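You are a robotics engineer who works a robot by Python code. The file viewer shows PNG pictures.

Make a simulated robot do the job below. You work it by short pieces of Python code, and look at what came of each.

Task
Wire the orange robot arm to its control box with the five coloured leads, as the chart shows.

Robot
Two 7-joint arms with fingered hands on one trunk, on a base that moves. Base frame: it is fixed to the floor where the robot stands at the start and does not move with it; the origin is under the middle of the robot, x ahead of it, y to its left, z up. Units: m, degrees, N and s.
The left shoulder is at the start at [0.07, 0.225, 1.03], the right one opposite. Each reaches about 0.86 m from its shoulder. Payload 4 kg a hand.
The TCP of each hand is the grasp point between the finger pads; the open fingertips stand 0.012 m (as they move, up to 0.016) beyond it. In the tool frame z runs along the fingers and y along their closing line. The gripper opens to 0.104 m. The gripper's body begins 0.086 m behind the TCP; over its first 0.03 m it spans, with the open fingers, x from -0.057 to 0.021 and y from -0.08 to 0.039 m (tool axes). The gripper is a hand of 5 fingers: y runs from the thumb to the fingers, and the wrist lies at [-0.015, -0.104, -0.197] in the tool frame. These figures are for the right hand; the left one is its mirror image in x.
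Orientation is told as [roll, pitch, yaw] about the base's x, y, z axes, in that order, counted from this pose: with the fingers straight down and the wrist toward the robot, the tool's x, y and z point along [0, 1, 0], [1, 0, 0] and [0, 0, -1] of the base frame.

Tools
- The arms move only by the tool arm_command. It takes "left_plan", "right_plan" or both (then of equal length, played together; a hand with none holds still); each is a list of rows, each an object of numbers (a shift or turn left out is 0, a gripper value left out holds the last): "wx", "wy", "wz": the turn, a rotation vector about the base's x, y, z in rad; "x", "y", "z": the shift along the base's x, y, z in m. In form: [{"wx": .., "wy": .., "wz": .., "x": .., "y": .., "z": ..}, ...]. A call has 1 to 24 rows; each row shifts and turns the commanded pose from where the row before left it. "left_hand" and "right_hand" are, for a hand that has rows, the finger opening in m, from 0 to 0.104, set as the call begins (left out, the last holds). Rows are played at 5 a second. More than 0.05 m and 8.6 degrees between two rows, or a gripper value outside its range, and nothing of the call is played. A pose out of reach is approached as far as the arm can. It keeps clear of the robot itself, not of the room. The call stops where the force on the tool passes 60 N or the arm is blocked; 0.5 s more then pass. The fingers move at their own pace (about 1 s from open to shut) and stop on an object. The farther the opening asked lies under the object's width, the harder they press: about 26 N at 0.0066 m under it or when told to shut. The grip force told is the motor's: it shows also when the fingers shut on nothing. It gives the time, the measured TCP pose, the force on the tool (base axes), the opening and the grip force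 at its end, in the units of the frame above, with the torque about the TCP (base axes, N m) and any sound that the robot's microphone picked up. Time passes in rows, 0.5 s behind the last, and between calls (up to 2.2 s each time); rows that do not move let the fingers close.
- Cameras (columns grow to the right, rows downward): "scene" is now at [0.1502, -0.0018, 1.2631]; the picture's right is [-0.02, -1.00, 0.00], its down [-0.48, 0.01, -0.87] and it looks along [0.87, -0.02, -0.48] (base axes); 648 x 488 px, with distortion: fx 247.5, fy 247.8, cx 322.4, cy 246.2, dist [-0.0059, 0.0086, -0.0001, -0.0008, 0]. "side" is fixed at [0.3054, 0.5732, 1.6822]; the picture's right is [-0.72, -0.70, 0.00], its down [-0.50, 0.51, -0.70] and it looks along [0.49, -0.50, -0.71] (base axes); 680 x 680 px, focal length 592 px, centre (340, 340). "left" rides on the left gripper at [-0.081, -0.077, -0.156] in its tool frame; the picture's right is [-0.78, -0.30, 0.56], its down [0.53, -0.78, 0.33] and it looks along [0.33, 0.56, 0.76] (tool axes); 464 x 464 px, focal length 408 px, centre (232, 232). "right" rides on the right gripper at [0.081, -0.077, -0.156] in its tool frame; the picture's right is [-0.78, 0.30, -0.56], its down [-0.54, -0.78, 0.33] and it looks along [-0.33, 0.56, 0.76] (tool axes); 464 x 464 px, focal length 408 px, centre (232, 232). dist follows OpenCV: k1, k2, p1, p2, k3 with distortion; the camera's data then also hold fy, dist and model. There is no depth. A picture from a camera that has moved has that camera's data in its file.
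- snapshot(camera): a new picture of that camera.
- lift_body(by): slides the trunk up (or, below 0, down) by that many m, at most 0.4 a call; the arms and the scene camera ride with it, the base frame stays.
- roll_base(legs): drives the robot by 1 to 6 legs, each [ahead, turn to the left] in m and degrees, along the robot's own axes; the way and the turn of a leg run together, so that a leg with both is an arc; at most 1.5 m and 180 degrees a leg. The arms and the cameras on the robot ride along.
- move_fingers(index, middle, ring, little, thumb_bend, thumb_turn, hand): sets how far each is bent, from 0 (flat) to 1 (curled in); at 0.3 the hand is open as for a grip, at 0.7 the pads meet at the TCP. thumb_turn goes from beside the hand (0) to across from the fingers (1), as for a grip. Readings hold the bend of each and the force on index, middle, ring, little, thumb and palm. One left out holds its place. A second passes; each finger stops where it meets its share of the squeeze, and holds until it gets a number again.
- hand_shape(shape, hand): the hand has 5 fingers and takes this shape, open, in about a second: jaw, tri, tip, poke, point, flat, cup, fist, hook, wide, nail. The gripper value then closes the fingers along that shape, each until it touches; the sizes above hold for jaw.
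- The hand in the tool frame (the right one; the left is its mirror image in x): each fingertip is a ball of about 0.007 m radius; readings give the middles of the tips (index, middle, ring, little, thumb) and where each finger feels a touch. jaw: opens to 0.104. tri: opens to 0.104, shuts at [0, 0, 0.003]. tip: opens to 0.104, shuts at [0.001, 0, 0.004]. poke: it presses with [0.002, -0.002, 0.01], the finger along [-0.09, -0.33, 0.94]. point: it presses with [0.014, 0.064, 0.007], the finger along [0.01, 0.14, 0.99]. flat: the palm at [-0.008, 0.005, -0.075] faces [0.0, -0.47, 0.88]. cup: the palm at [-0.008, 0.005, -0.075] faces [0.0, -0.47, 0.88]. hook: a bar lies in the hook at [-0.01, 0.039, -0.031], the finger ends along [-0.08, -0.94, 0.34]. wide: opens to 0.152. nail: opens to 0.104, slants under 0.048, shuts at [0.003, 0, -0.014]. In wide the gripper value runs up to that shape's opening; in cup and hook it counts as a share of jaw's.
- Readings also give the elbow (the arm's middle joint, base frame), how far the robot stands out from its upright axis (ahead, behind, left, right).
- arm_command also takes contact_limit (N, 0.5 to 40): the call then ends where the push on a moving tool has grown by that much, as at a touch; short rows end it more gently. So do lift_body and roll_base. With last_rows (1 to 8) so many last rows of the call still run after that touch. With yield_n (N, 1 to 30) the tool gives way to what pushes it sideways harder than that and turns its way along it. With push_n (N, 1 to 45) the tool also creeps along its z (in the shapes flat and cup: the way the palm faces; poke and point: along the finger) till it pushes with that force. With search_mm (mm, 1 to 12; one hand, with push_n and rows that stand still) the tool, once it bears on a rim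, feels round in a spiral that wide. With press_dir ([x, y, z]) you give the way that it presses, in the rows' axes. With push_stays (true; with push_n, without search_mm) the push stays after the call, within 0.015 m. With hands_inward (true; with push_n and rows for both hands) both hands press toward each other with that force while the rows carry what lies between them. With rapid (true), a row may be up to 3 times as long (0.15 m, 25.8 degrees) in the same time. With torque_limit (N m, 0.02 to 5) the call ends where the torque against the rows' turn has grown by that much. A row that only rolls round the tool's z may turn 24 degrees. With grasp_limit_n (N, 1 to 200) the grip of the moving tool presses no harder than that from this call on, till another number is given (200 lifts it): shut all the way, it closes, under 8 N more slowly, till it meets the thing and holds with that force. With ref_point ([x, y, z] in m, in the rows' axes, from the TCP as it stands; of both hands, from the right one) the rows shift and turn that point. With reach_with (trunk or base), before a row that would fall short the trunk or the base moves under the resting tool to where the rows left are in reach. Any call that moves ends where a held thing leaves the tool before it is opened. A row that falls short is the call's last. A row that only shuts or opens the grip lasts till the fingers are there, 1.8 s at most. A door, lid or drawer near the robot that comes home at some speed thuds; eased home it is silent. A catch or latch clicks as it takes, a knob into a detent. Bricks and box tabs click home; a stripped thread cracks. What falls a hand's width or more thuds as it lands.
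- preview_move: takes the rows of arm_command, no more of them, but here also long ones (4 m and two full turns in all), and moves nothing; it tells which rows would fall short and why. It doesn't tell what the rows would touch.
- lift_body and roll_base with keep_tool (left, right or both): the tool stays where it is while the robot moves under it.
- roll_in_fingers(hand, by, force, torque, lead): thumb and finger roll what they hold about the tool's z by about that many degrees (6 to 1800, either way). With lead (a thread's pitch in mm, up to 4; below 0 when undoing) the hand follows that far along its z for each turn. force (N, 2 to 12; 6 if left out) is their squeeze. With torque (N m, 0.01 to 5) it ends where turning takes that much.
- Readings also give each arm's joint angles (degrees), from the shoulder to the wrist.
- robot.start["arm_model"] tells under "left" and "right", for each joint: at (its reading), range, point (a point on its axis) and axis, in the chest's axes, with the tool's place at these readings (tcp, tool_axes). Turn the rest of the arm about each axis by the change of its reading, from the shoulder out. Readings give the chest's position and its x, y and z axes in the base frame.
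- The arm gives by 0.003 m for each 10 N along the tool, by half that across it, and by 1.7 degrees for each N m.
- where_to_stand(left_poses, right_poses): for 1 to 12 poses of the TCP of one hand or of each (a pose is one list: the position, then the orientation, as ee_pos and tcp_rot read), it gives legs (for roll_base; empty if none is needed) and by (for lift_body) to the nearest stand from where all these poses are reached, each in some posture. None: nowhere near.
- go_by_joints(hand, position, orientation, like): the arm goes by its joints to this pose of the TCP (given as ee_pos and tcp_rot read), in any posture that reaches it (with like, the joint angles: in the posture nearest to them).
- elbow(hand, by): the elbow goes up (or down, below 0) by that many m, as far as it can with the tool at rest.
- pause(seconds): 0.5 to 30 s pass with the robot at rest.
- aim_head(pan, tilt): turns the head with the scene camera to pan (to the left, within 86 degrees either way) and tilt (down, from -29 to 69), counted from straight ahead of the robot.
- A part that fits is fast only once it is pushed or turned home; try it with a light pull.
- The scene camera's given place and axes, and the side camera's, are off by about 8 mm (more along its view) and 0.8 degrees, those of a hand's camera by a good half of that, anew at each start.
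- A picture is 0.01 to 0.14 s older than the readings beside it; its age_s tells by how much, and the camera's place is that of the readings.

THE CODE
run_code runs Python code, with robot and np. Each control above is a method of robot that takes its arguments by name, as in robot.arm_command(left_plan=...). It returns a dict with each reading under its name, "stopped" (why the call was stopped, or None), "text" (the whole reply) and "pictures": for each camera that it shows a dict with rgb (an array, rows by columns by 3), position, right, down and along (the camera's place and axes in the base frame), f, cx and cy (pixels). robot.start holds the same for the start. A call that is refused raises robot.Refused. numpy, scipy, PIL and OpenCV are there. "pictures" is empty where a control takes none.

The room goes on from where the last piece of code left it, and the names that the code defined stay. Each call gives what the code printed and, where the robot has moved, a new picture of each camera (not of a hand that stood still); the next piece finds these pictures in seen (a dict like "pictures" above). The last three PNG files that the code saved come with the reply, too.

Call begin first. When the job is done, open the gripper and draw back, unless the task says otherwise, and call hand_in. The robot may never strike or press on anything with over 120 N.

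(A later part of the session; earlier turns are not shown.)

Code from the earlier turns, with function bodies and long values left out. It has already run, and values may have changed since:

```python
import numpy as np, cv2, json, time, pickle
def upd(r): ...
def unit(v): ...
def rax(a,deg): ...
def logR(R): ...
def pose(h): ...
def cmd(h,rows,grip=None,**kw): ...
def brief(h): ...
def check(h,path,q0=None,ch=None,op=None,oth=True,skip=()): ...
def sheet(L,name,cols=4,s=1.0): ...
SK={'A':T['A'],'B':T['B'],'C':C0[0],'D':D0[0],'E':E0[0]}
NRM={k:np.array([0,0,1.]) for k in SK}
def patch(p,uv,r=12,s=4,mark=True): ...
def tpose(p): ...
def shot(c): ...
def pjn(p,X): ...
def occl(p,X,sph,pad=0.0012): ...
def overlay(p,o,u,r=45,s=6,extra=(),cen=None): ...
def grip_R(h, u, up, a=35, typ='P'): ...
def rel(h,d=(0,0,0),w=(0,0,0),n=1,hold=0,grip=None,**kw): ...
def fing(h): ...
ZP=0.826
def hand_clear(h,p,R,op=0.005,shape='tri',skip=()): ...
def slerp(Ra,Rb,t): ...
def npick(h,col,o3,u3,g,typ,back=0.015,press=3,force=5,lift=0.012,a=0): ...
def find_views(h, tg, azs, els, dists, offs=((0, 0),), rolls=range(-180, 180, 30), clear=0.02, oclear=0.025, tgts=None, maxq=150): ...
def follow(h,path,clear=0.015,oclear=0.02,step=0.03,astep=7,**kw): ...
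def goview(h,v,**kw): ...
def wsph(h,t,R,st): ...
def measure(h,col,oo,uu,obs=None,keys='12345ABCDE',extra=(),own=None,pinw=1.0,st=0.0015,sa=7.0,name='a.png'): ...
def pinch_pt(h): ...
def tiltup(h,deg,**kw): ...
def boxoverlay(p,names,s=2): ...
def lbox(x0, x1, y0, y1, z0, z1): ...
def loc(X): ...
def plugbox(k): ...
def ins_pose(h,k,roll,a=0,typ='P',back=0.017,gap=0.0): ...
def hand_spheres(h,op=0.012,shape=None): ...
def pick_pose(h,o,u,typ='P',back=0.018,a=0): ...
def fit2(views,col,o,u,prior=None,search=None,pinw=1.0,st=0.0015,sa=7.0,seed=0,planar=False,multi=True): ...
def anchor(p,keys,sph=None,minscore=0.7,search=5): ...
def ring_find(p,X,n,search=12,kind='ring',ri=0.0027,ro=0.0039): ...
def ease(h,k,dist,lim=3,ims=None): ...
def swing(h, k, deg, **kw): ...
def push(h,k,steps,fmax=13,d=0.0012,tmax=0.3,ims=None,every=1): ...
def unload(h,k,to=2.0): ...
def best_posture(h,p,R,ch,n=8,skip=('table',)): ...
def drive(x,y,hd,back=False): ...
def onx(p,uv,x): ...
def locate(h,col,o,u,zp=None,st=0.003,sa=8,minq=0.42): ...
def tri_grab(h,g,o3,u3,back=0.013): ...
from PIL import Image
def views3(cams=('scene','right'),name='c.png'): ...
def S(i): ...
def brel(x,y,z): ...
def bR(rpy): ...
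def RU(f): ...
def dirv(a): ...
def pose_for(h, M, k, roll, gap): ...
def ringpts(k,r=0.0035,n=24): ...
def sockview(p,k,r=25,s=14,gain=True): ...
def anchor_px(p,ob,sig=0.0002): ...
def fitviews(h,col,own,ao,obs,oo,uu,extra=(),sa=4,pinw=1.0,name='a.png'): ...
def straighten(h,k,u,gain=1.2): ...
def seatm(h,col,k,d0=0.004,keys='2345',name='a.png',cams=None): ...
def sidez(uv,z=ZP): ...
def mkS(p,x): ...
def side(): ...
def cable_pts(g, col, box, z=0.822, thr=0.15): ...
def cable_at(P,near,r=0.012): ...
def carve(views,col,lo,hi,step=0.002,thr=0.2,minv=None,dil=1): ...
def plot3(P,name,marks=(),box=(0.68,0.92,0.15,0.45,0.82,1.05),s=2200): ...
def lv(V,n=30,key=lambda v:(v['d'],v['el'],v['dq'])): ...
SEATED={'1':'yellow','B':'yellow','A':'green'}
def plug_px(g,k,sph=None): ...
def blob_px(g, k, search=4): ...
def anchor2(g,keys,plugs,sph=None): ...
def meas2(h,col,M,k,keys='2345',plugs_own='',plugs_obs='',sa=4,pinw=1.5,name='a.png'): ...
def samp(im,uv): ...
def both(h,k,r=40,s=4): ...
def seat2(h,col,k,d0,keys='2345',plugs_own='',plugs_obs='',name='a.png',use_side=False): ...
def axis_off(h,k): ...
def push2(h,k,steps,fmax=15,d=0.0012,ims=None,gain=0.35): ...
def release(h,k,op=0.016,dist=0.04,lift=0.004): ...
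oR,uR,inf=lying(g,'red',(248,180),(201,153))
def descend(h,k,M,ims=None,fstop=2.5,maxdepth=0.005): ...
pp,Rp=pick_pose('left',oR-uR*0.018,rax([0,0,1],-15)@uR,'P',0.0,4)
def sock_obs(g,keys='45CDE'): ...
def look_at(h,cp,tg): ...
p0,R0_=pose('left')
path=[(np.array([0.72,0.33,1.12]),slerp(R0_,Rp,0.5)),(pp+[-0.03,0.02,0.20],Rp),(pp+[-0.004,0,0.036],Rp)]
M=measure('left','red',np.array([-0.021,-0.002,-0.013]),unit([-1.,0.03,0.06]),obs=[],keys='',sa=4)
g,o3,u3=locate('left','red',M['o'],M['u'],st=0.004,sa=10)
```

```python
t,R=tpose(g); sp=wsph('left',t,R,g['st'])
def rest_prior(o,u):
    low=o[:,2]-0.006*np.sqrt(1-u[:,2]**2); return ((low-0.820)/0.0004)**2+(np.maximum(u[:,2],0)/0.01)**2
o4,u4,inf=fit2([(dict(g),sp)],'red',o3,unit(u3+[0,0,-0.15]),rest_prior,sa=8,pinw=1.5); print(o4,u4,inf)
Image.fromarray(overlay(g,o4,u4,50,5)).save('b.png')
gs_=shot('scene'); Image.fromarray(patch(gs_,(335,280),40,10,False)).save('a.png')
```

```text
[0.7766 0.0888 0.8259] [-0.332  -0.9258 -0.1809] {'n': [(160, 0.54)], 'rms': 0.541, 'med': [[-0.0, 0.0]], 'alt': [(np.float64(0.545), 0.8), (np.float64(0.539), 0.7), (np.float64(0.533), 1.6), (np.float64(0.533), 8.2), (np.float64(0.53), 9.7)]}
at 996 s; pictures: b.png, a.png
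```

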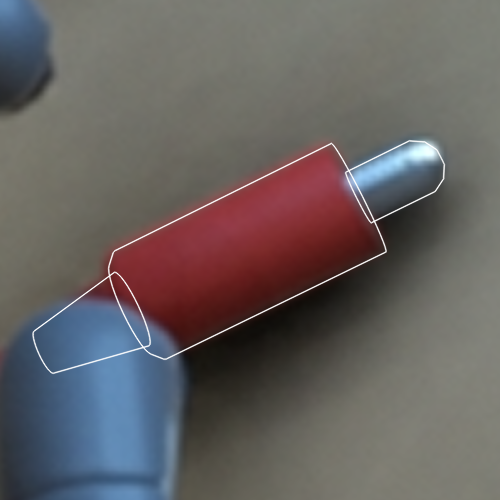

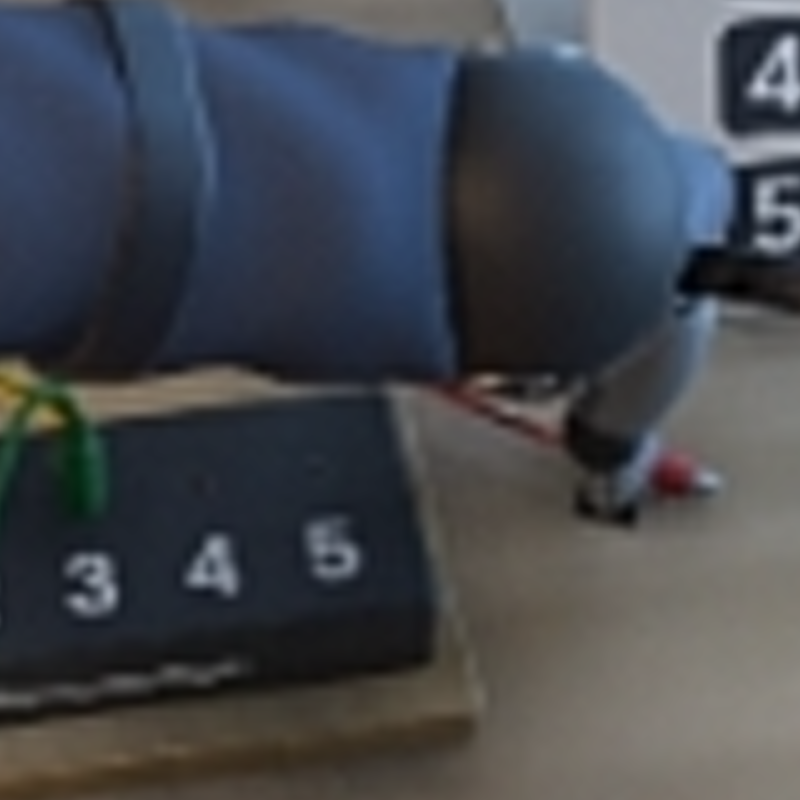

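```python
uf=unit([u4[0],u4[1],0]); Rg=grip_R('left',uf,[0,0,1],0,'P'); t,R=tpose(g)
cmd('left',[{}]*4,0.003)
tgt=o4-u4*0.019; d=np.r_[tgt[:2],0.838]-(t+Rg@np.array([-0.003,-0.002,-0.007]))
rel('left',[d[0],d[1],0],logR(Rg@R.T),n=2); rel('left',[0,0,d[2]+0.003],n=3,hold=1)
r=rel('left',[0,0,-0.013],n=16,contact_limit=2); brief('left'); fing('left')
cmd('left',[{}]*3); rel('left',[-0.002,0,0.026],n=5,hold=1); cmd('left',[{}]*4,0.021)
upd(robot.pause(seconds=0.5)); g=shot('left'); t,R=tpose(g); sp=wsph('left',t,R,g['st'])
o4,u4,inf=fit2([(dict(g),sp)],'red',o4,unit(uf+[0,0,-0.05]),rest_prior,sa=8,pinw=1.5,st=0.002); print(o4,u4,inf)
Image.fromarray(overlay(g,o4,u4,50,5)).save('b.png')
```

```text
left pos [0.7876, 0.1088, 0.8237] rot [0.1, -0.4, -19.6] F [0.5, -0.1, 0.8] open 0.0036 gf 0.0 q [75.2, -1.1, -107.6, 70.5, 41.3, -56.0, 79.9] stop stopped in row 16 (left hand): the force on the tool changed by as much as was asked; the commanded pose now lies on the row's line, as far along as the tool got
  left open 0.0036 gf 0.0 ff [0.0, 0.0, 0.0, 0.1, 1.1, 0.0] F [0.06, -0.01, -0.14] tips [-0.0039, 0.0088, -0.014] [-0.0033, -0.0085, -0.0153] ['left_touch: [-, -, -, -, [0.0014, -0.0038, -0.0067]]']
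[0.7755 0.0891 0.8258] [-0.3246 -0.9241 -0.2017] {'n': [(168, 0.56)], 'rms': 0.562, 'med': [[-0.0, 0.0]], 'alt': [(np.float64(0.556), 0.5), (np.float64(0.553), 3.3), (np.float64(0.553), 1.0), (np.float64(0.548), 12.5), (np.float64(0.545), 12.5)]}
at 1008 s; pictures: scene, left, side, b.png
```

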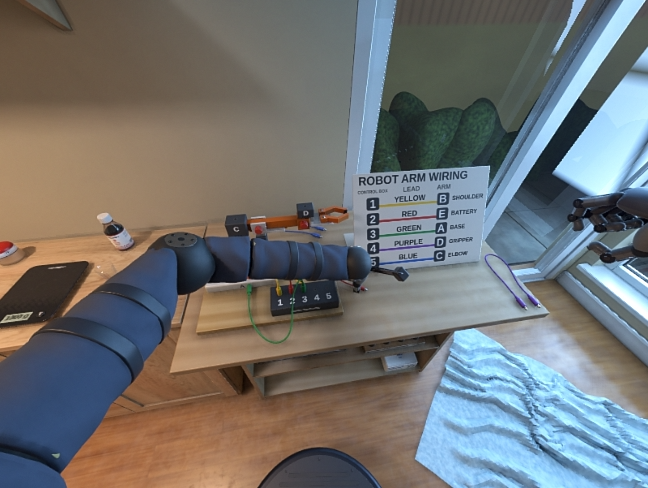

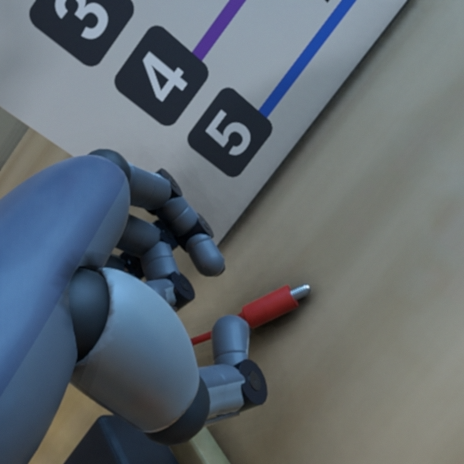

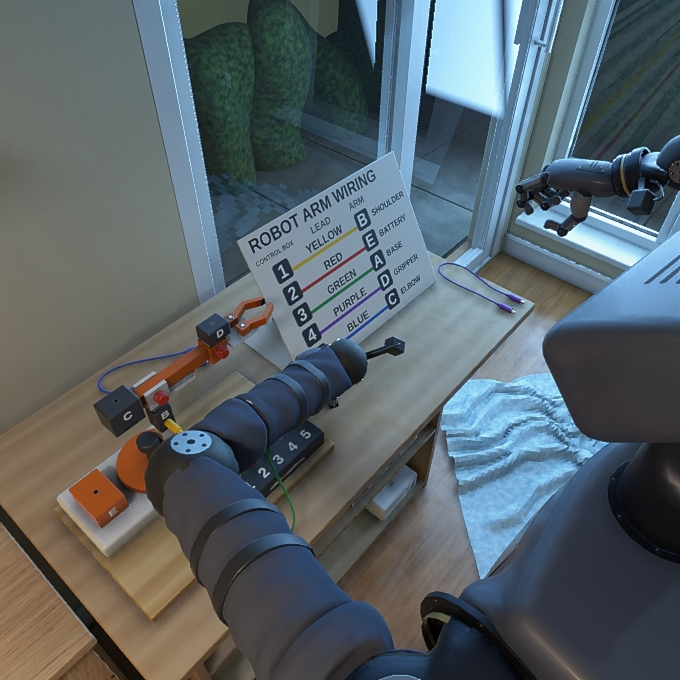

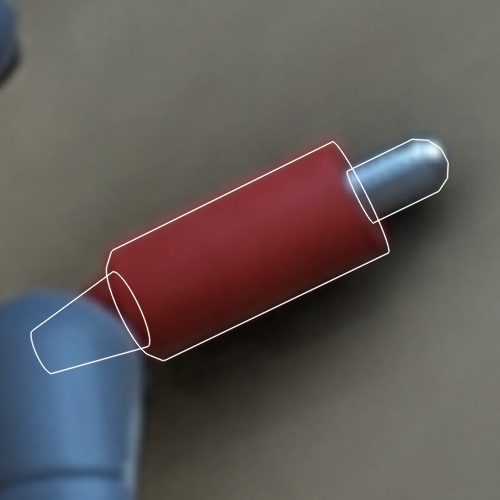

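```python
uf=unit([u4[0],u4[1],0]); o5=np.r_[o4[:2],ZP]
r=npick('left','red',o5,uf,g,'P',back=0.0175,a=0,lift=0.004)
for f in (9,14):
    r=cmd('left',[{}]*4,0.0,grasp_limit_n=f); fing('left')
rel('left',[0,0.003,0.012],n=3,hold=1)
M=measure('left','red',np.array([-0.021,-0.002,-0.013]),unit([-1.,0.03,0.1]),obs=[],keys='',sa=6)
```

```text
left pos [0.7845, 0.1077, 0.8126] rot [0.1, -0.4, -19.1] F [0.5, -0.8, 0.4] open 0.0219 gf 0.0 q [71.4, -1.2, -104.3, 69.0, 37.7, -57.2, 78.3] stop stopped in row 11 (left hand): the force on the tool changed by as much as was asked; the commanded pose now lies on the row's line, as far along as the tool got
  left open 0.0218 gf 0.0 ff [3.7, 0.0, 0.1, 0.0, 0.0, 0.1] F [-0.62, -0.21, 2.54] tips [-0.0017, 0.0177, -0.0139] [-0.0028, -0.0193, -0.0153] ['left_touch: [[-0.0064, 0.0128, -0.007], -, -, -, -]']
  left open 0.0075 gf 4.9 ff [7.4, 0.0, 0.0, 0.0, 3.8, 0.0] F [0.6, 0.07, 3.0] tips [-0.0037, 0.009, -0.0135] [-0.0036, -0.0137, -0.0158] ['left_touch: [[-0.0049, 0.0092, -0.0106], -, -, -, [-0.0035, -0.0068, -0.0154]]']
left pos [0.7844, 0.1074, 0.8135] rot [0.1, -0.4, -19.1] F [-0.9, -0.3, 0.3] open 0.0065 gf 5.3 q [71.4, -1.1, -104.1, 69.3, 37.7, -57.5, 78.3] stop None
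  left open 0.0065 gf 5.3 ff [4.2, 0.0, 0.0, 0.0, 4.2, 0.0] F [0.6, 0.07, 3.0] tips [-0.0045, 0.0087, -0.013] [-0.0017, -0.0129, -0.0153] ['left_touch: [[-0.0041, 0.0044, -0.0139], -, -, -, [-0.0029, -0.0071, -0.0147]]']
  left open 0.0065 gf 9.5 ff [8.1, 0.1, 0.0, 0.1, 7.9, 0.1] F [0.26, 0.3, 0.05] tips [-0.0043, 0.0087, -0.0136] [-0.0017, -0.012, -0.0149] ['left_touch: [[-0.0037, 0.0042, -0.0139], -, -, -, [-0.0033, -0.0069, -0.015]]']
  left open 0.0055 gf 13.8 ff [11.8, 0.0, 0.0, 0.1, 11.9, 0.0] F [0.45, 0.0, -0.27] tips [-0.0043, 0.0087, -0.0136] [-0.0025, -0.0125, -0.0155] ['left_touch: [[-0.0033, 0.0039, -0.0141], -, -, -, [-0.0029, -0.007, -0.0154]]']
   no anchor in left
plug world [0.7767 0.0921 0.8375] [-0.3383 -0.8961 -0.2873] tip [0.7736 0.084  0.8349] | tool [-0.0185 -0.001  -0.0103] [-0.9576 -0.0285  0.2865] [(143, 0.5)] 0.492 [[-0.0, -0.0]] [(np.float64(0.493), 0.6), (np.float64(0.493), 0.5), (np.float64(0.492), 0.8), (np.float64(0.491), 0.4), (np.float64(0.489), 2.2)]
at 1020 s; pictures: scene, left, side, a.png
```

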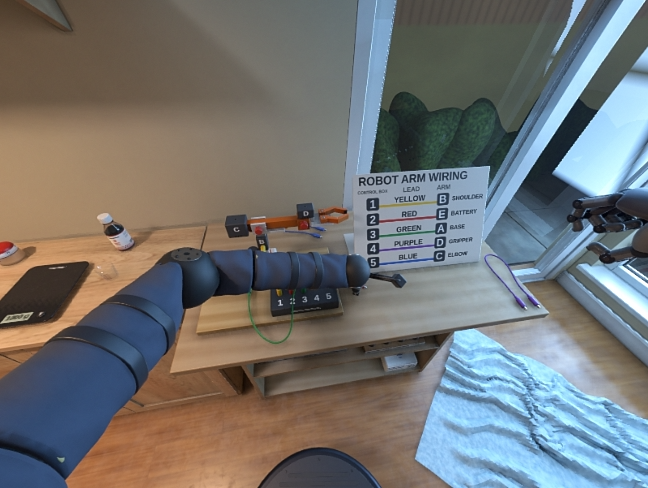

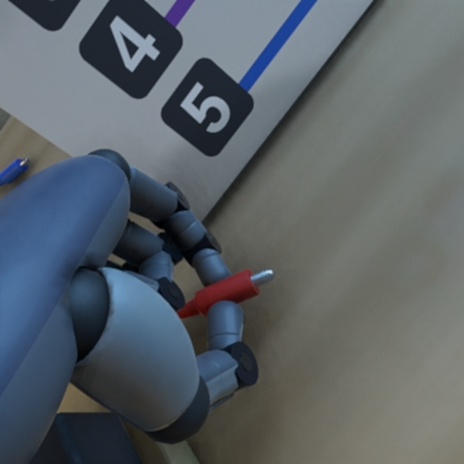

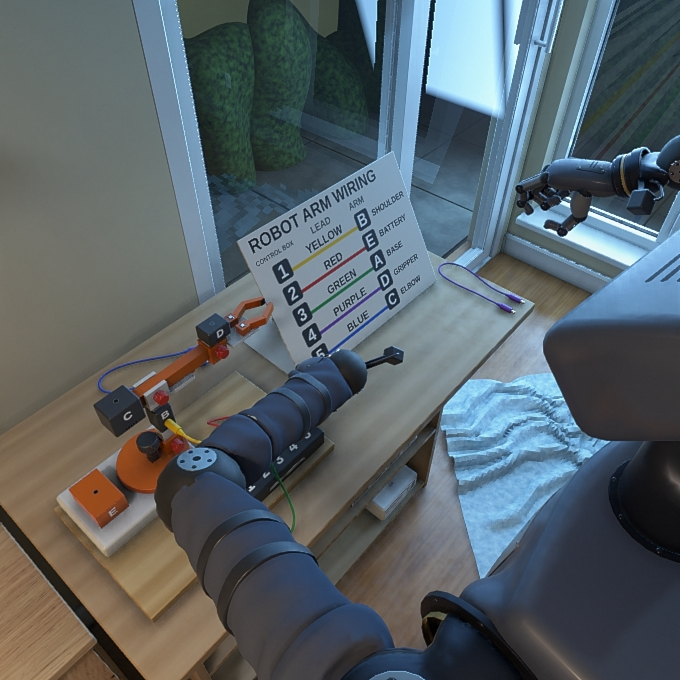

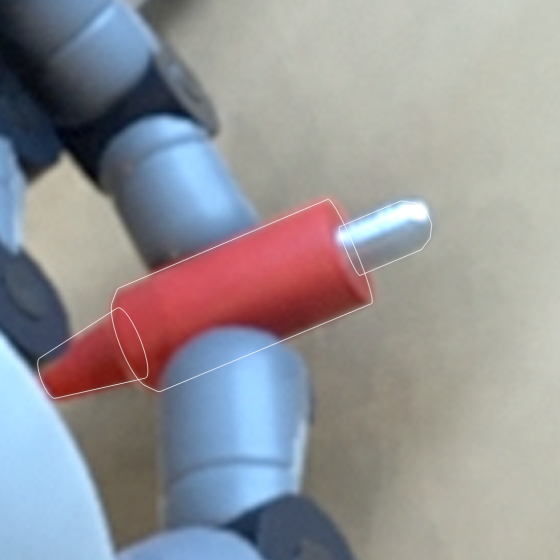

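```python
cmd('left',[{}]*3,0.0,grasp_limit_n=17)
p,R=pose_for('left',M,'E',-25,0.018); p0,R0_=pose('left')
print(hand_clear('left',*pose_for('left',M,'E',-25,-0.009),0.005,'nail'))
def RZ(a,R): return rax([0,0,1],a)@R
path=[(p0+[-0.015,0.005,0.06],R0_),(np.array([0.75,0.13,0.99]),slerp(R0_,RZ(50,R),0.25)),(np.array([0.75,0.21,1.10]),slerp(R0_,RZ(45,R),0.6)),(np.array([0.76,0.33,1.14]),RZ(30,R)),(np.array([0.78,0.46,1.10]),RZ(12,R)),(np.array([0.82,0.53,1.03]),R),(p+[-0.012,0.008,0.025],R),(p,R)]
for n in range(1,len(path)+1): print(n,check('left',path[:n]))
```

```text
(0.0069, 'batt:8')
1 {'ik': np.float64(0.0001), 'env': 0.0517, 'what': 'grip:64', 'other': 0.247, 'q': array([  78.,    3., -100.,   82.,   42.,  -66.,   79.])}
2 {'ik': np.float64(0.0001), 'env': 0.0517, 'what': 'grip:64', 'other': 0.234, 'q': array([  92.,    2., -101.,   95.,   43.,  -80.,   72.])}
3 {'ik': np.float64(0.0001), 'env': 0.0517, 'what': 'grip:64', 'other': 0.231, 'q': array([ 109.,   13., -106.,  116.,   39.,  -85.,   56.])}
4 {'ik': np.float64(0.0002), 'env': 0.0517, 'what': 'grip:64', 'other': 0.231, 'q': array([ 120.,   47., -127.,  138.,    1.,  -54.,   33.])}
5 {'ik': np.float64(0.0002), 'env': 0.0517, 'what': 'grip:64', 'other': 0.231, 'q': array([ 103.,   83., -115.,  124.,  -16.,    5.,   21.])}
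6 {'ik': np.float64(0.0002), 'env': 0.0517, 'what': 'grip:64', 'other': 0.231, 'q': array([ 73.,  78., -92.,  96.,  -2.,  39.,  -3.])}
7 {'ik': np.float64(0.0002), 'env': 0.0331, 'what': 'C:39', 'other': 0.231, 'q': array([ 67.,  67., -92.,  84.,   3.,  39., -12.])}
8 {'ik': np.float64(0.0002), 'env': 0.0294, 'what': 'C:39', 'other': 0.231, 'q': array([ 64.,  62., -92.,  79.,   5.,  40., -15.])}
at 1021 s; pictures: scene, side
```

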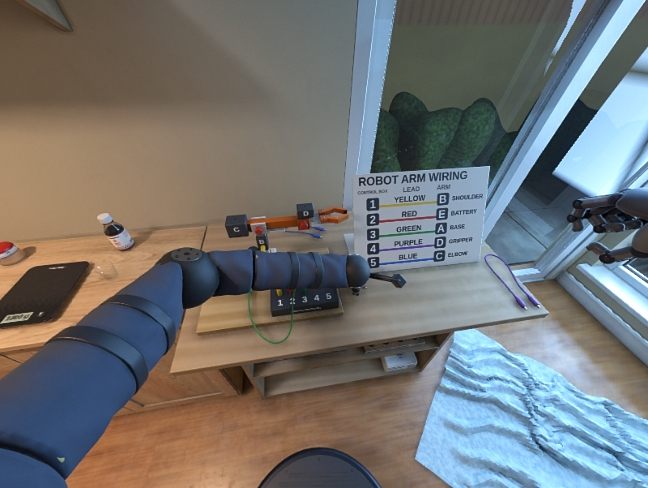

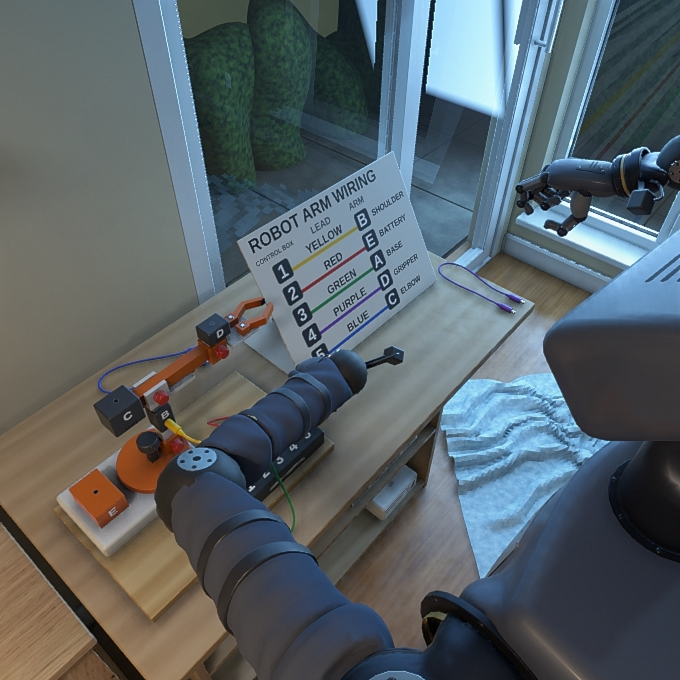

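```python
path[2]=(np.array([0.75,0.21,1.08]),path[2][1]); path[3]=(np.array([0.76,0.33,1.11]),path[3][1]); path[4]=(np.array([0.78,0.46,1.08]),path[4][1])
follow('left',path[:3],step=0.012,astep=4,contact_limit=4); c1=shot('scene'); s1=side()
follow('left',path[3:5],step=0.012,astep=4,contact_limit=4); c2=shot('scene'); s2=side()
sheet([patch(s1,(220,420),110,3,False),patch(s2,(220,420),110,3,False),patch(c1,(280,260),66,5,False),patch(c2,(280,260),66,5,False)],'a.png',2)
```

```text
left pos [0.7494, 0.211, 1.0812] rot [44.4, -8.9, -49.9] F [0.3, -0.5, 0.1] open 0.0054 gf 16.9 q [106.9, 12.1, -107.4, 116.4, 37.2, -84.8, 57.6] stop None
left pos [0.7818, 0.4597, 1.078] rot [72.9, -1.9, -103.0] F [-0.6, 0.0, -0.5] open 0.0048 gf 17.2 q [72.9, 82.3, -86.9, 122.4, -27.4, 6.1, 28.8] stop None
at 1044 s; pictures: scene, left, side, a.png
```

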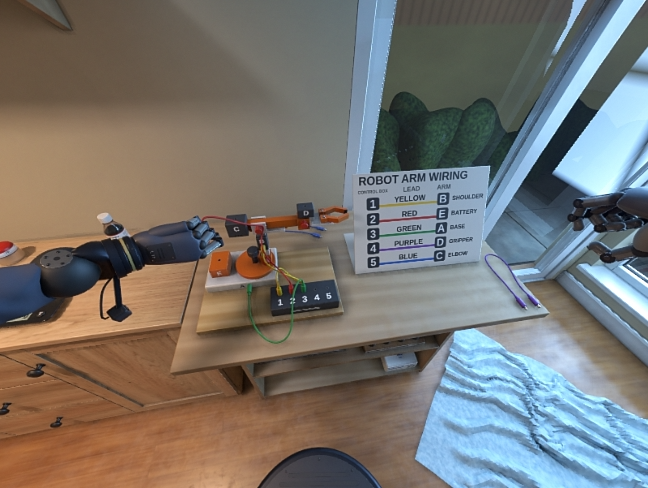

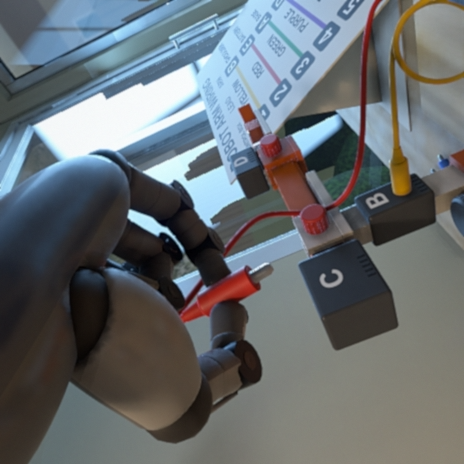

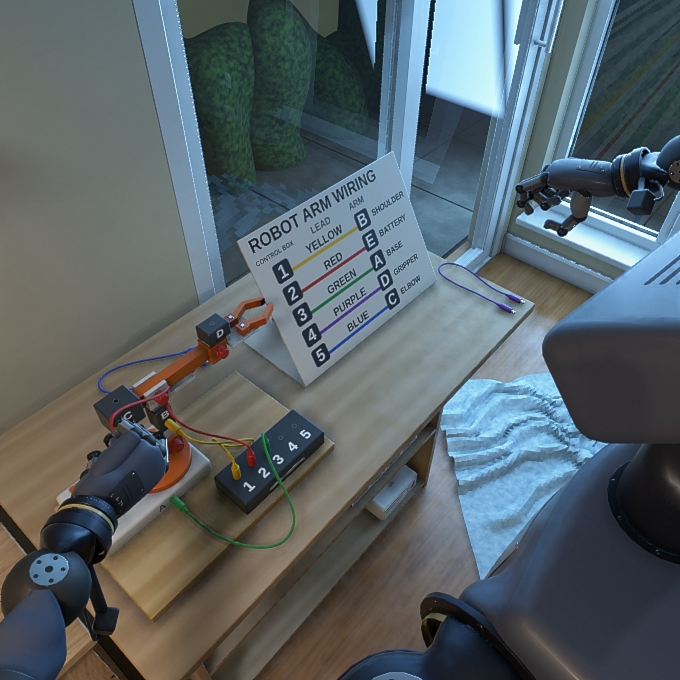

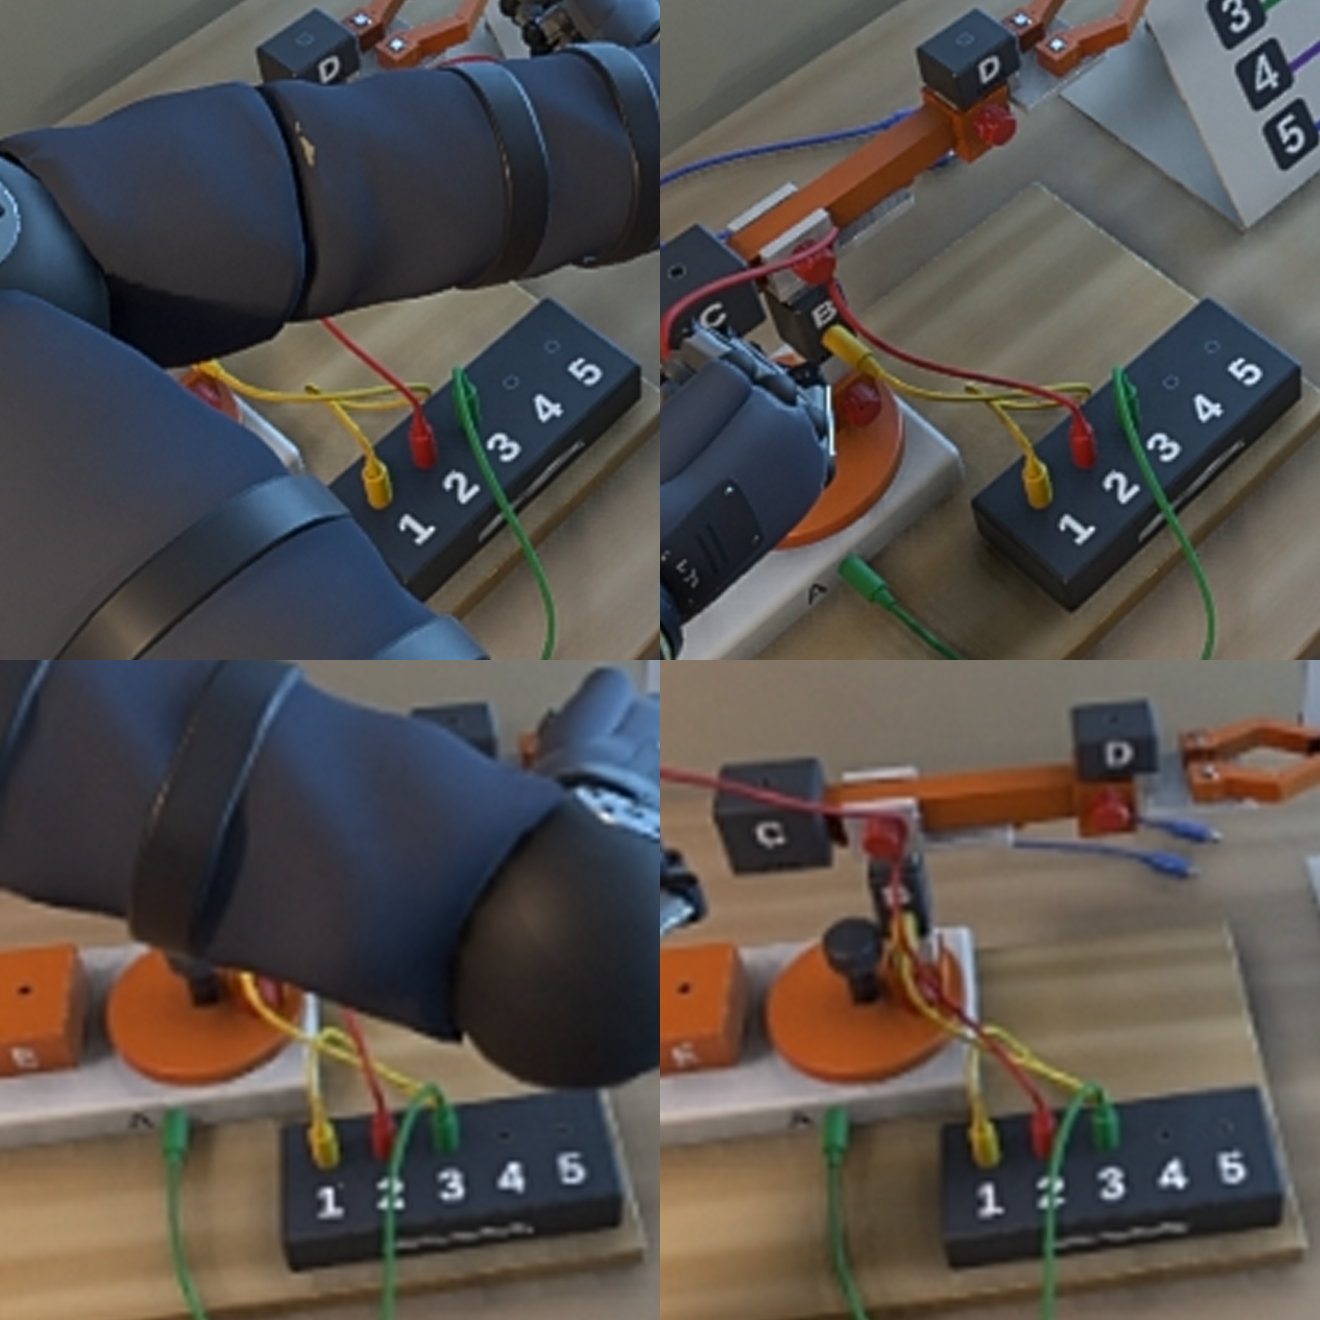

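```python
p0,R0_=pose('left')
print(check('left',[(np.array([0.66,0.42,1.08]),R0_)]))
follow('left',[(np.array([0.72,0.44,1.08]),R0_)],step=0.008,contact_limit=2.5); c1=shot('scene'); l1=shot('left')
follow('left',[(np.array([0.67,0.44,1.07]),R0_)],step=0.008,contact_limit=2.5); c2=shot('scene'); l2=shot('left')
sheet([cv2.resize(np.asarray(l1['rgb']),(660,660)),cv2.resize(np.asarray(l2['rgb']),(660,660)),patch(c1,(250,260),66,5,False),patch(c2,(250,260),66,5,False)],'a.png',2)
```

```text
{'ik': np.float64(0.0291), 'env': 0.1104, 'what': 'C:21', 'other': 0.326, 'q': array([ 110.,   92., -131.,  142.,  -29.,   -2.,   25.])}
left pos [0.7197, 0.4418, 1.0804] rot [73.1, -2.0, -103.4] F [0.7, -0.9, -0.5] open 0.0048 gf 17.0 q [86.5, 88.0, -104.5, 135.0, -29.7, -1.3, 28.9] stop None
Traceback (most recent call last):
  File "code183", line 5, in <module>
    follow('left',[(np.array([0.67,0.44,1.07]),R0_)],step=0.008,contact_limit=2.5); c2=shot('scene'); l2=shot('left')
    ~~~~~~^^^^^^^^^^^^^^^^^^^^^^^^^^^^^^^^^^^^^^^^^^^^^^^^^^^^^^^^^^^^^^^^^^^^^^^^
  File "code47", line 11, in follow
    if c['ik']>0.004 or c['env']<clear or c['other']<oclear: raise RuntimeError('path check failed %s %s'%(h,c))
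                                                             ^^^^^^^^^^^^^^^^^^^^^^^^^^^^^^^^^^^^^^^^^^^^^^^^^^^
RuntimeError: path check failed left {'ik': np.float64(0.0053), 'env': 0.1739, 'what': 'C:21', 'other': 0.326, 'q': array([ 100.,   95., -123.,  142.,  -46.,   -2.,   40.])}
at 1047 s; pictures: scene, left, side
```

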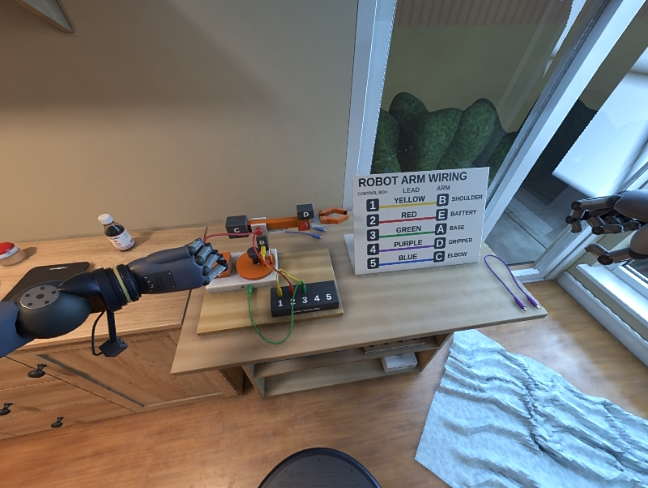

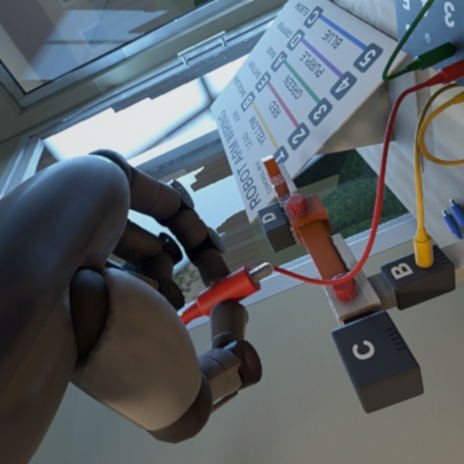

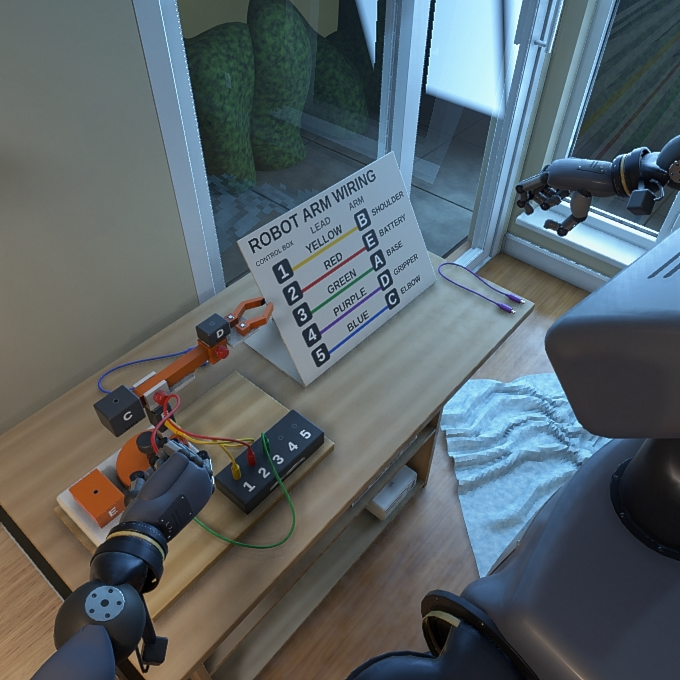

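```python
follow('left',[(np.array([0.715,0.50,1.02]),R0_)],step=0.008,contact_limit=2.5); c2=shot('scene'); l2=shot('left'); s2=side()
sheet([cv2.resize(np.asarray(l2['rgb']),(660,660)),patch(s2,(190,450),82.5,4,False),patch(c2,(250,260),66,5,False)],'a.png',3)
```

```text
left pos [0.7159, 0.4993, 1.0195] rot [73.1, -2.0, -102.9] F [0.2, 0.4, 0.0] open 0.0048 gf 17.1 q [73.8, 91.2, -106.9, 125.2, 41.4, 16.3, -52.3] stop None
at 1053 s; pictures: scene, left, side, a.png
```

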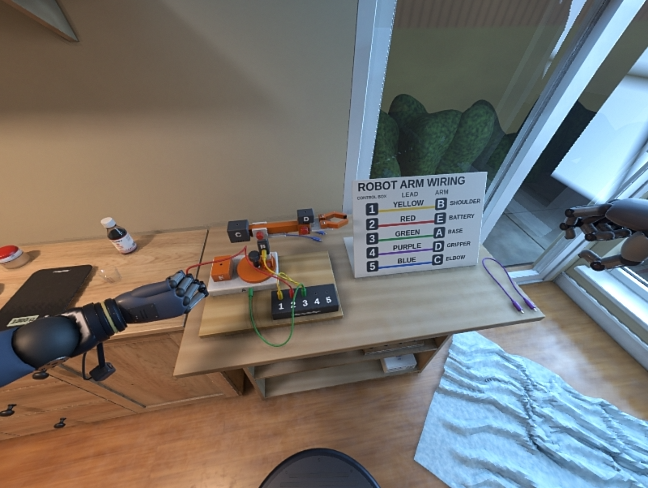

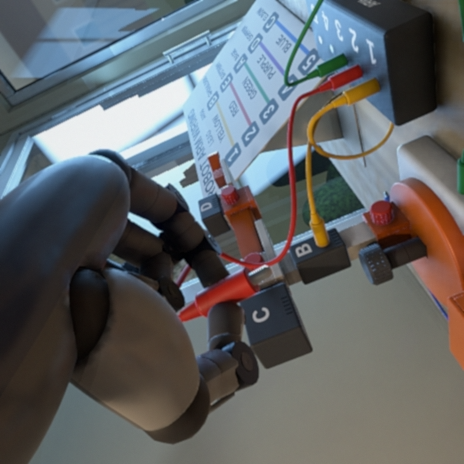

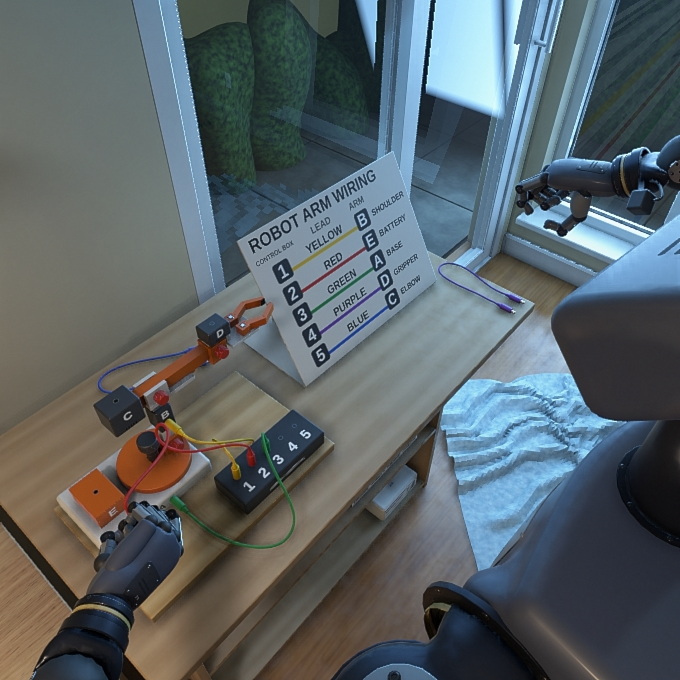

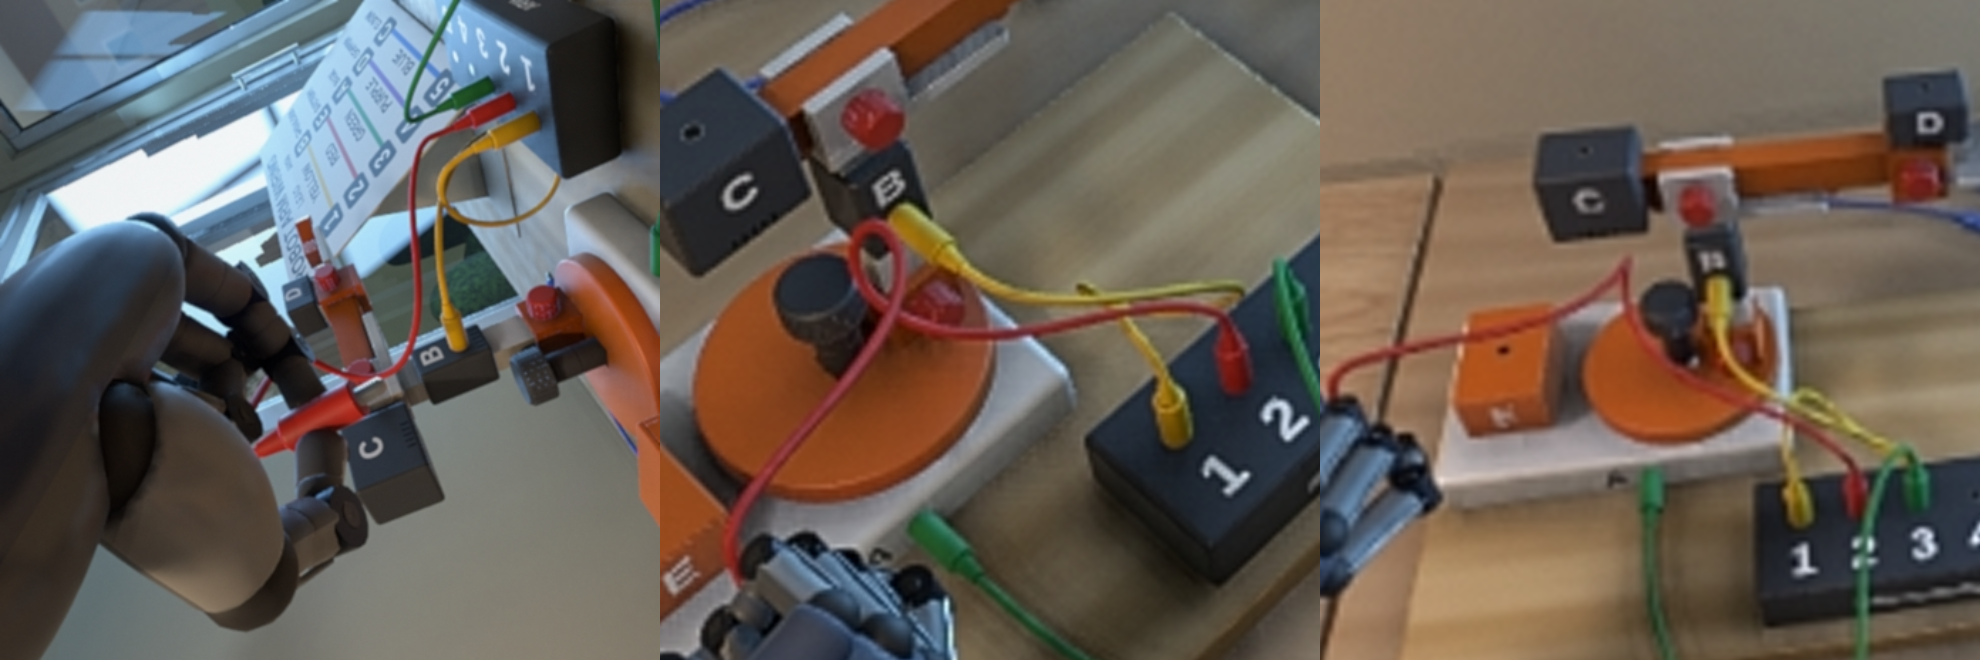

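```python
path=[(np.array([0.79,0.535,0.985]),R),(p+[-0.012,0.008,0.015],R),(p,R)]
print(check('left',path))
follow('left',path,step=0.008,astep=3,contact_limit=3)
k='E'
V=find_views('right',SK[k]+NRM[k]*0.01,[-100,-115,-130,-145,-160],[8,16,25],[0.26,0.31,0.36],offs=((0,0),(-15,0),(15,0),(0,-15),(-15,-15)),rolls=range(-180,180,30),clear=0.035,oclear=0.025,tgts=[SK[k]+NRM[k]*0.001,SK[k]+NRM[k]*0.016],maxq=120)
print(len(V)); lv(V,40,key=lambda v:(v['az'],v['el'],v['d'],v['dq']))
```

```text
{'ik': np.float64(0.0001), 'env': 0.0294, 'what': 'C:39', 'other': 0.326, 'q': array([  70.,   61., -102.,   77.,   15.,   42.,  -22.])}
left pos [0.8724, 0.4944, 0.9451] rot [73.3, -1.5, -114.7] F [0.4, -0.3, -0.6] open 0.0048 gf 17.7 q [72.2, 60.7, -105.9, 77.5, 17.5, 41.5, -24.2] stop None
104
80 -160 8 0.31 -120 (-15, 0) 117 [0.751 0.455 0.989] [  72.   -8. -106.   92.   -8.  -67.   12.]
82 -160 8 0.31 -120 (-15, -15) 118 [0.753 0.412 1.013] [  72.   -8. -108.   94.  -14.  -84.   17.]
83 -160 8 0.31 -90 (-15, -15) 118 [0.76  0.378 0.979] [  66.    1. -103.   98.  -19.  -79.   42.]
81 -160 8 0.31 -120 (0, -15) 119 [0.762 0.389 0.972] [  74.  -10. -107.   89.    3.  -85.   17.]
87 -160 8 0.36 -90 (0, -15) 106 [0.713 0.361 0.938] [  65.    3. -103.  105.   -5.  -82.   39.]
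84 -160 8 0.36 -120 (-15, 0) 114 [0.704 0.438 0.996] [  69.   -5. -105.  102.  -11.  -76.   10.]
86 -160 8 0.36 -120 (-15, -15) 116 [0.707 0.395 1.02 ] [  70.   -6. -108.  104.  -16.  -92.   15.]
85 -160 8 0.36 -120 (0, -15) 117 [0.715 0.373 0.979] [  73.   -8. -108.  100.    1.  -94.   18.]
90 -160 16 0.31 -90 (-15, 0) 109 [0.768 0.431 0.994] [  75.   -0. -102.   96.   -4.  -60.   39.]
92 -160 16 0.31 -90 (-15, -15) 110 [0.77  0.382 0.997] [  73.   -0. -101.   98.   -3.  -78.   39.]
91 -160 16 0.31 -90 (0, -15) 111 [0.764 0.379 0.95 ] [  75.   -1. -101.   93.   14.  -73.   37.]
93 -160 16 0.31 -60 (-15, 0) 117 [0.769 0.411 0.971] [  68.    6. -101.   97.  -18.  -59.   71.]
88 -160 16 0.31 -120 (-15, 0) 118 [0.762 0.459 1.005] [  80.   -9. -105.   91.    8.  -64.   11.]
89 -160 16 0.31 -120 (-15, -15) 119 [0.768 0.417 1.03 ] [  79.   -9. -105.   93.    2.  -80.   15.]
101 -160 16 0.36 -60 (0, -15) 101 [0.704 0.37  0.924] [  67.    9. -100.  107.    5.  -70.   64.]
97 -160 16 0.36 -90 (-15, 0) 106 [0.723 0.415 1.008] [ 70.   3. -99. 107.  -5. -69.  34.]
99 -160 16 0.36 -90 (-15, -15) 107 [0.725 0.365 1.01 ] [  72.    2. -101.  109.   -4.  -87.   38.]
98 -160 16 0.36 -90 (0, -15) 108 [0.718 0.363 0.964] [  74.    2. -100.  105.   12.  -82.   37.]
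102 -160 16 0.36 -60 (-15, -15) 110 [0.717 0.35  0.965] [ 63.   9. -99. 111. -11. -82.  64.]
94 -160 16 0.36 -120 (-15, 0) 116 [0.716 0.443 1.019] [  79.   -7. -103.  102.    7.  -73.   10.]
96 -160 16 0.36 -120 (-15, -15) 117 [0.723 0.401 1.044] [  80.   -8. -105.  104.    2.  -89.   15.]
95 -160 16 0.36 -120 (0, -15) 118 [0.726 0.376 1.004] [  81.   -9. -104.   99.   17.  -91.   15.]
103 -160 16 0.36 -30 (-15, -15) 118 [0.7   0.358 0.92 ] [ 54.  13. -97. 109. -19. -76.  92.]
100 -160 16 0.36 -60 (-15, 0) 118 [0.724 0.395 0.985] [ 61.  10. -96. 108. -20. -65.  61.]
51 -145 8 0.31 -120 (-15, 0) 112 [0.766 0.429 0.989] [  77.    4. -109.   97.  -13.  -46.   16.]
49 -145 8 0.31 -150 (-15, 0) 114 [0.749 0.453 0.985] [  78.   -4. -113.   95.   -6.  -56.  -13.]
50 -145 8 0.31 -150 (0, -15) 115 [0.781 0.395 1.003] [  77.   -6. -112.   93.   -6.  -76.   -9.]
52 -145 8 0.31 -120 (-15, -15) 120 [0.78  0.388 1.013] [  70.    6. -104.  100.  -21.  -61.   14.]
59 -145 8 0.36 -120 (0, -15) 103 [0.754 0.34  0.979] [  74.    8. -106.  107.   -4.  -71.   11.]
56 -145 8 0.36 -150 (-15, 0) 108 [0.708 0.425 0.992] [  76.    1. -111.  107.   -8.  -63.  -17.]
57 -145 8 0.36 -150 (0, -15) 110 [0.74  0.367 1.01 ] [  74.   -1. -111.  104.  -10.  -83.  -12.]
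58 -145 8 0.36 -120 (-15, 0) 113 [0.726 0.4   0.996] [  76.   10. -108.  109.  -14.  -52.   12.]
54 -145 8 0.36 -180 (-15, 0) 115 [0.692 0.443 0.973] [  71.   -5. -114.  102.   -9.  -72.  -45.]
55 -145 8 0.36 -180 (0, -15) 119 [0.718 0.401 1.021] [  75.  -10. -119.   99.  -15.  -90.  -32.]
53 -145 8 0.36 -180 (0, 0) 119 [0.725 0.406 0.972] [  74.  -10. -117.   96.   -1.  -83.  -39.]
66 -145 16 0.31 -90 (-15, 0) 103 [0.79  0.41  0.994] [  77.   10. -102.   96.   -4.  -36.   35.]
65 -145 16 0.31 -120 (-15, -15) 106 [0.793 0.396 1.03 ] [  80.    4. -105.   99.   -3.  -59.   11.]
64 -145 16 0.31 -120 (-15, 0) 107 [0.776 0.435 1.005] [  82.    2. -106.   96.    7.  -43.    5.]
63 -145 16 0.31 -150 (-15, -15) 114 [0.769 0.437 1.043] [  82.   -4. -109.   97.   -4.  -64.  -13.]
61 -145 16 0.31 -150 (-15, 0) 115 [0.758 0.46  1.001] [  84.   -6. -110.   94.   12.  -52.  -21.]
at 1061 s; pictures: scene, left, side
```

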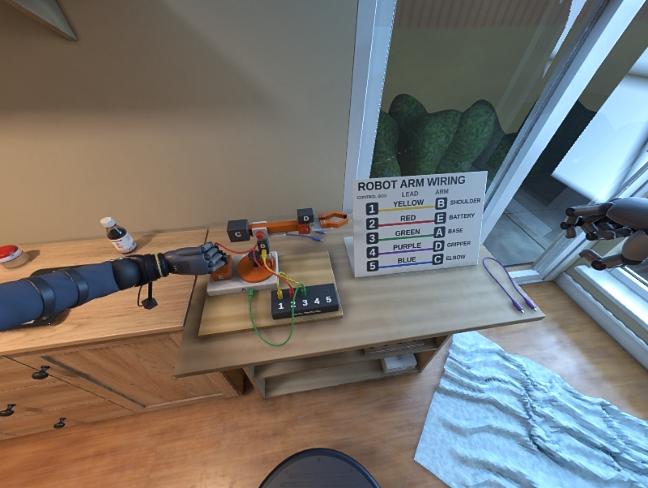

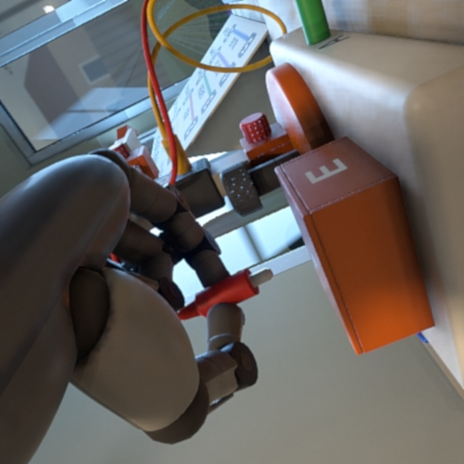

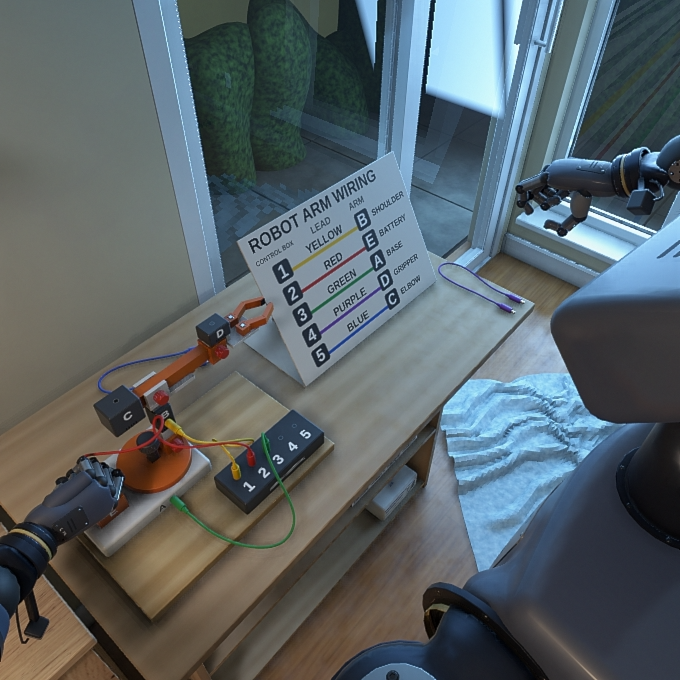

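```python
goview('right',V[65])
def anchor3(g,keys,plugs,sph=None):
    ob=[];txt=[]
    for k in keys:
        if k in SEATED or (sph is not None and occl(g,SK[k][None],sph,0.001)[0]): continue
        if k in 'AE':
            f=ring_find(g,SK[k],NRM[k],search=4,kind='dot') if (g['position']-SK[k])@NRM[k]>0.02 else None
            if f and f[1]>0.6: ob.append((SK[k],f[0])); txt.append((k,(f[0]-pjn(g,SK[k])[0]).round(1).tolist(),round(float(f[1]),2)))
        else:
            f=blob_px(g,k)
            if f and f[1]>5 and f[2]>0.8: ob.append((SK[k],f[0])); txt.append((k,(f[0]-pjn(g,SK[k])[0]).round(1).tolist(),round(float(f[1]))))
    for k in plugs:
        f=plug_px(g,k,sph)
        if f and f[2]>0.25 and f[3]>40: ob.append((f[0],f[1])); txt.append(('p'+k,(f[1]-pjn(g,f[0])[0]).round(1).tolist(),f[2]))
    print('   marks',g['cam'],txt)
    return anchor_px(g,ob,0.0003) if ob else g
anchor2=anchor3
M=meas2('left','red',M,'E','E','AB','AB',sa=5)
sheet(sockview(M['views'][1][0],'E',25,12),'b.png',2)
```

```text
right pos [0.7931, 0.3962, 1.032] rot [-75.5, 5.7, 84.8] F [0.0, 0.8, 0.7] open 0.0221 gf 0.0 q [74.4, 5.3, -96.1, 100.5, -2.1, -60.1, 0.6] stop None
   marks left [('pA', [2.4, 1.9], 0.425), ('pB', [0.8, 1.3], 0.297)]
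   anchor left [-0.7 -1.   0.5] [-0.02  0.12 -0.03]
   marks right [('E', [1.2, 1.0], 0.7), ('pB', [1.1, 1.6], 0.577)]
   anchor right [ 0.2  0.4 -0.7] [-0.06  0.05  0.  ]
plug world [0.8554 0.5035 0.9305] [-0.1823  0.102  -0.9779] tip [0.8537 0.5045 0.9217] | tool [-0.0196 -0.0023 -0.014 ] [-0.9955 -0.0437  0.0838] [(139, 0.63), (60, 0.49)] 0.585 [[-0.1, -0.0], [-0.0, -0.1]]
   tip-socket mm [-5.52  2.45 18.43] depth -18.4 lateral 6.0 tilt 12.1
at 1069 s; pictures: scene, right, side, a.png, b.png
```

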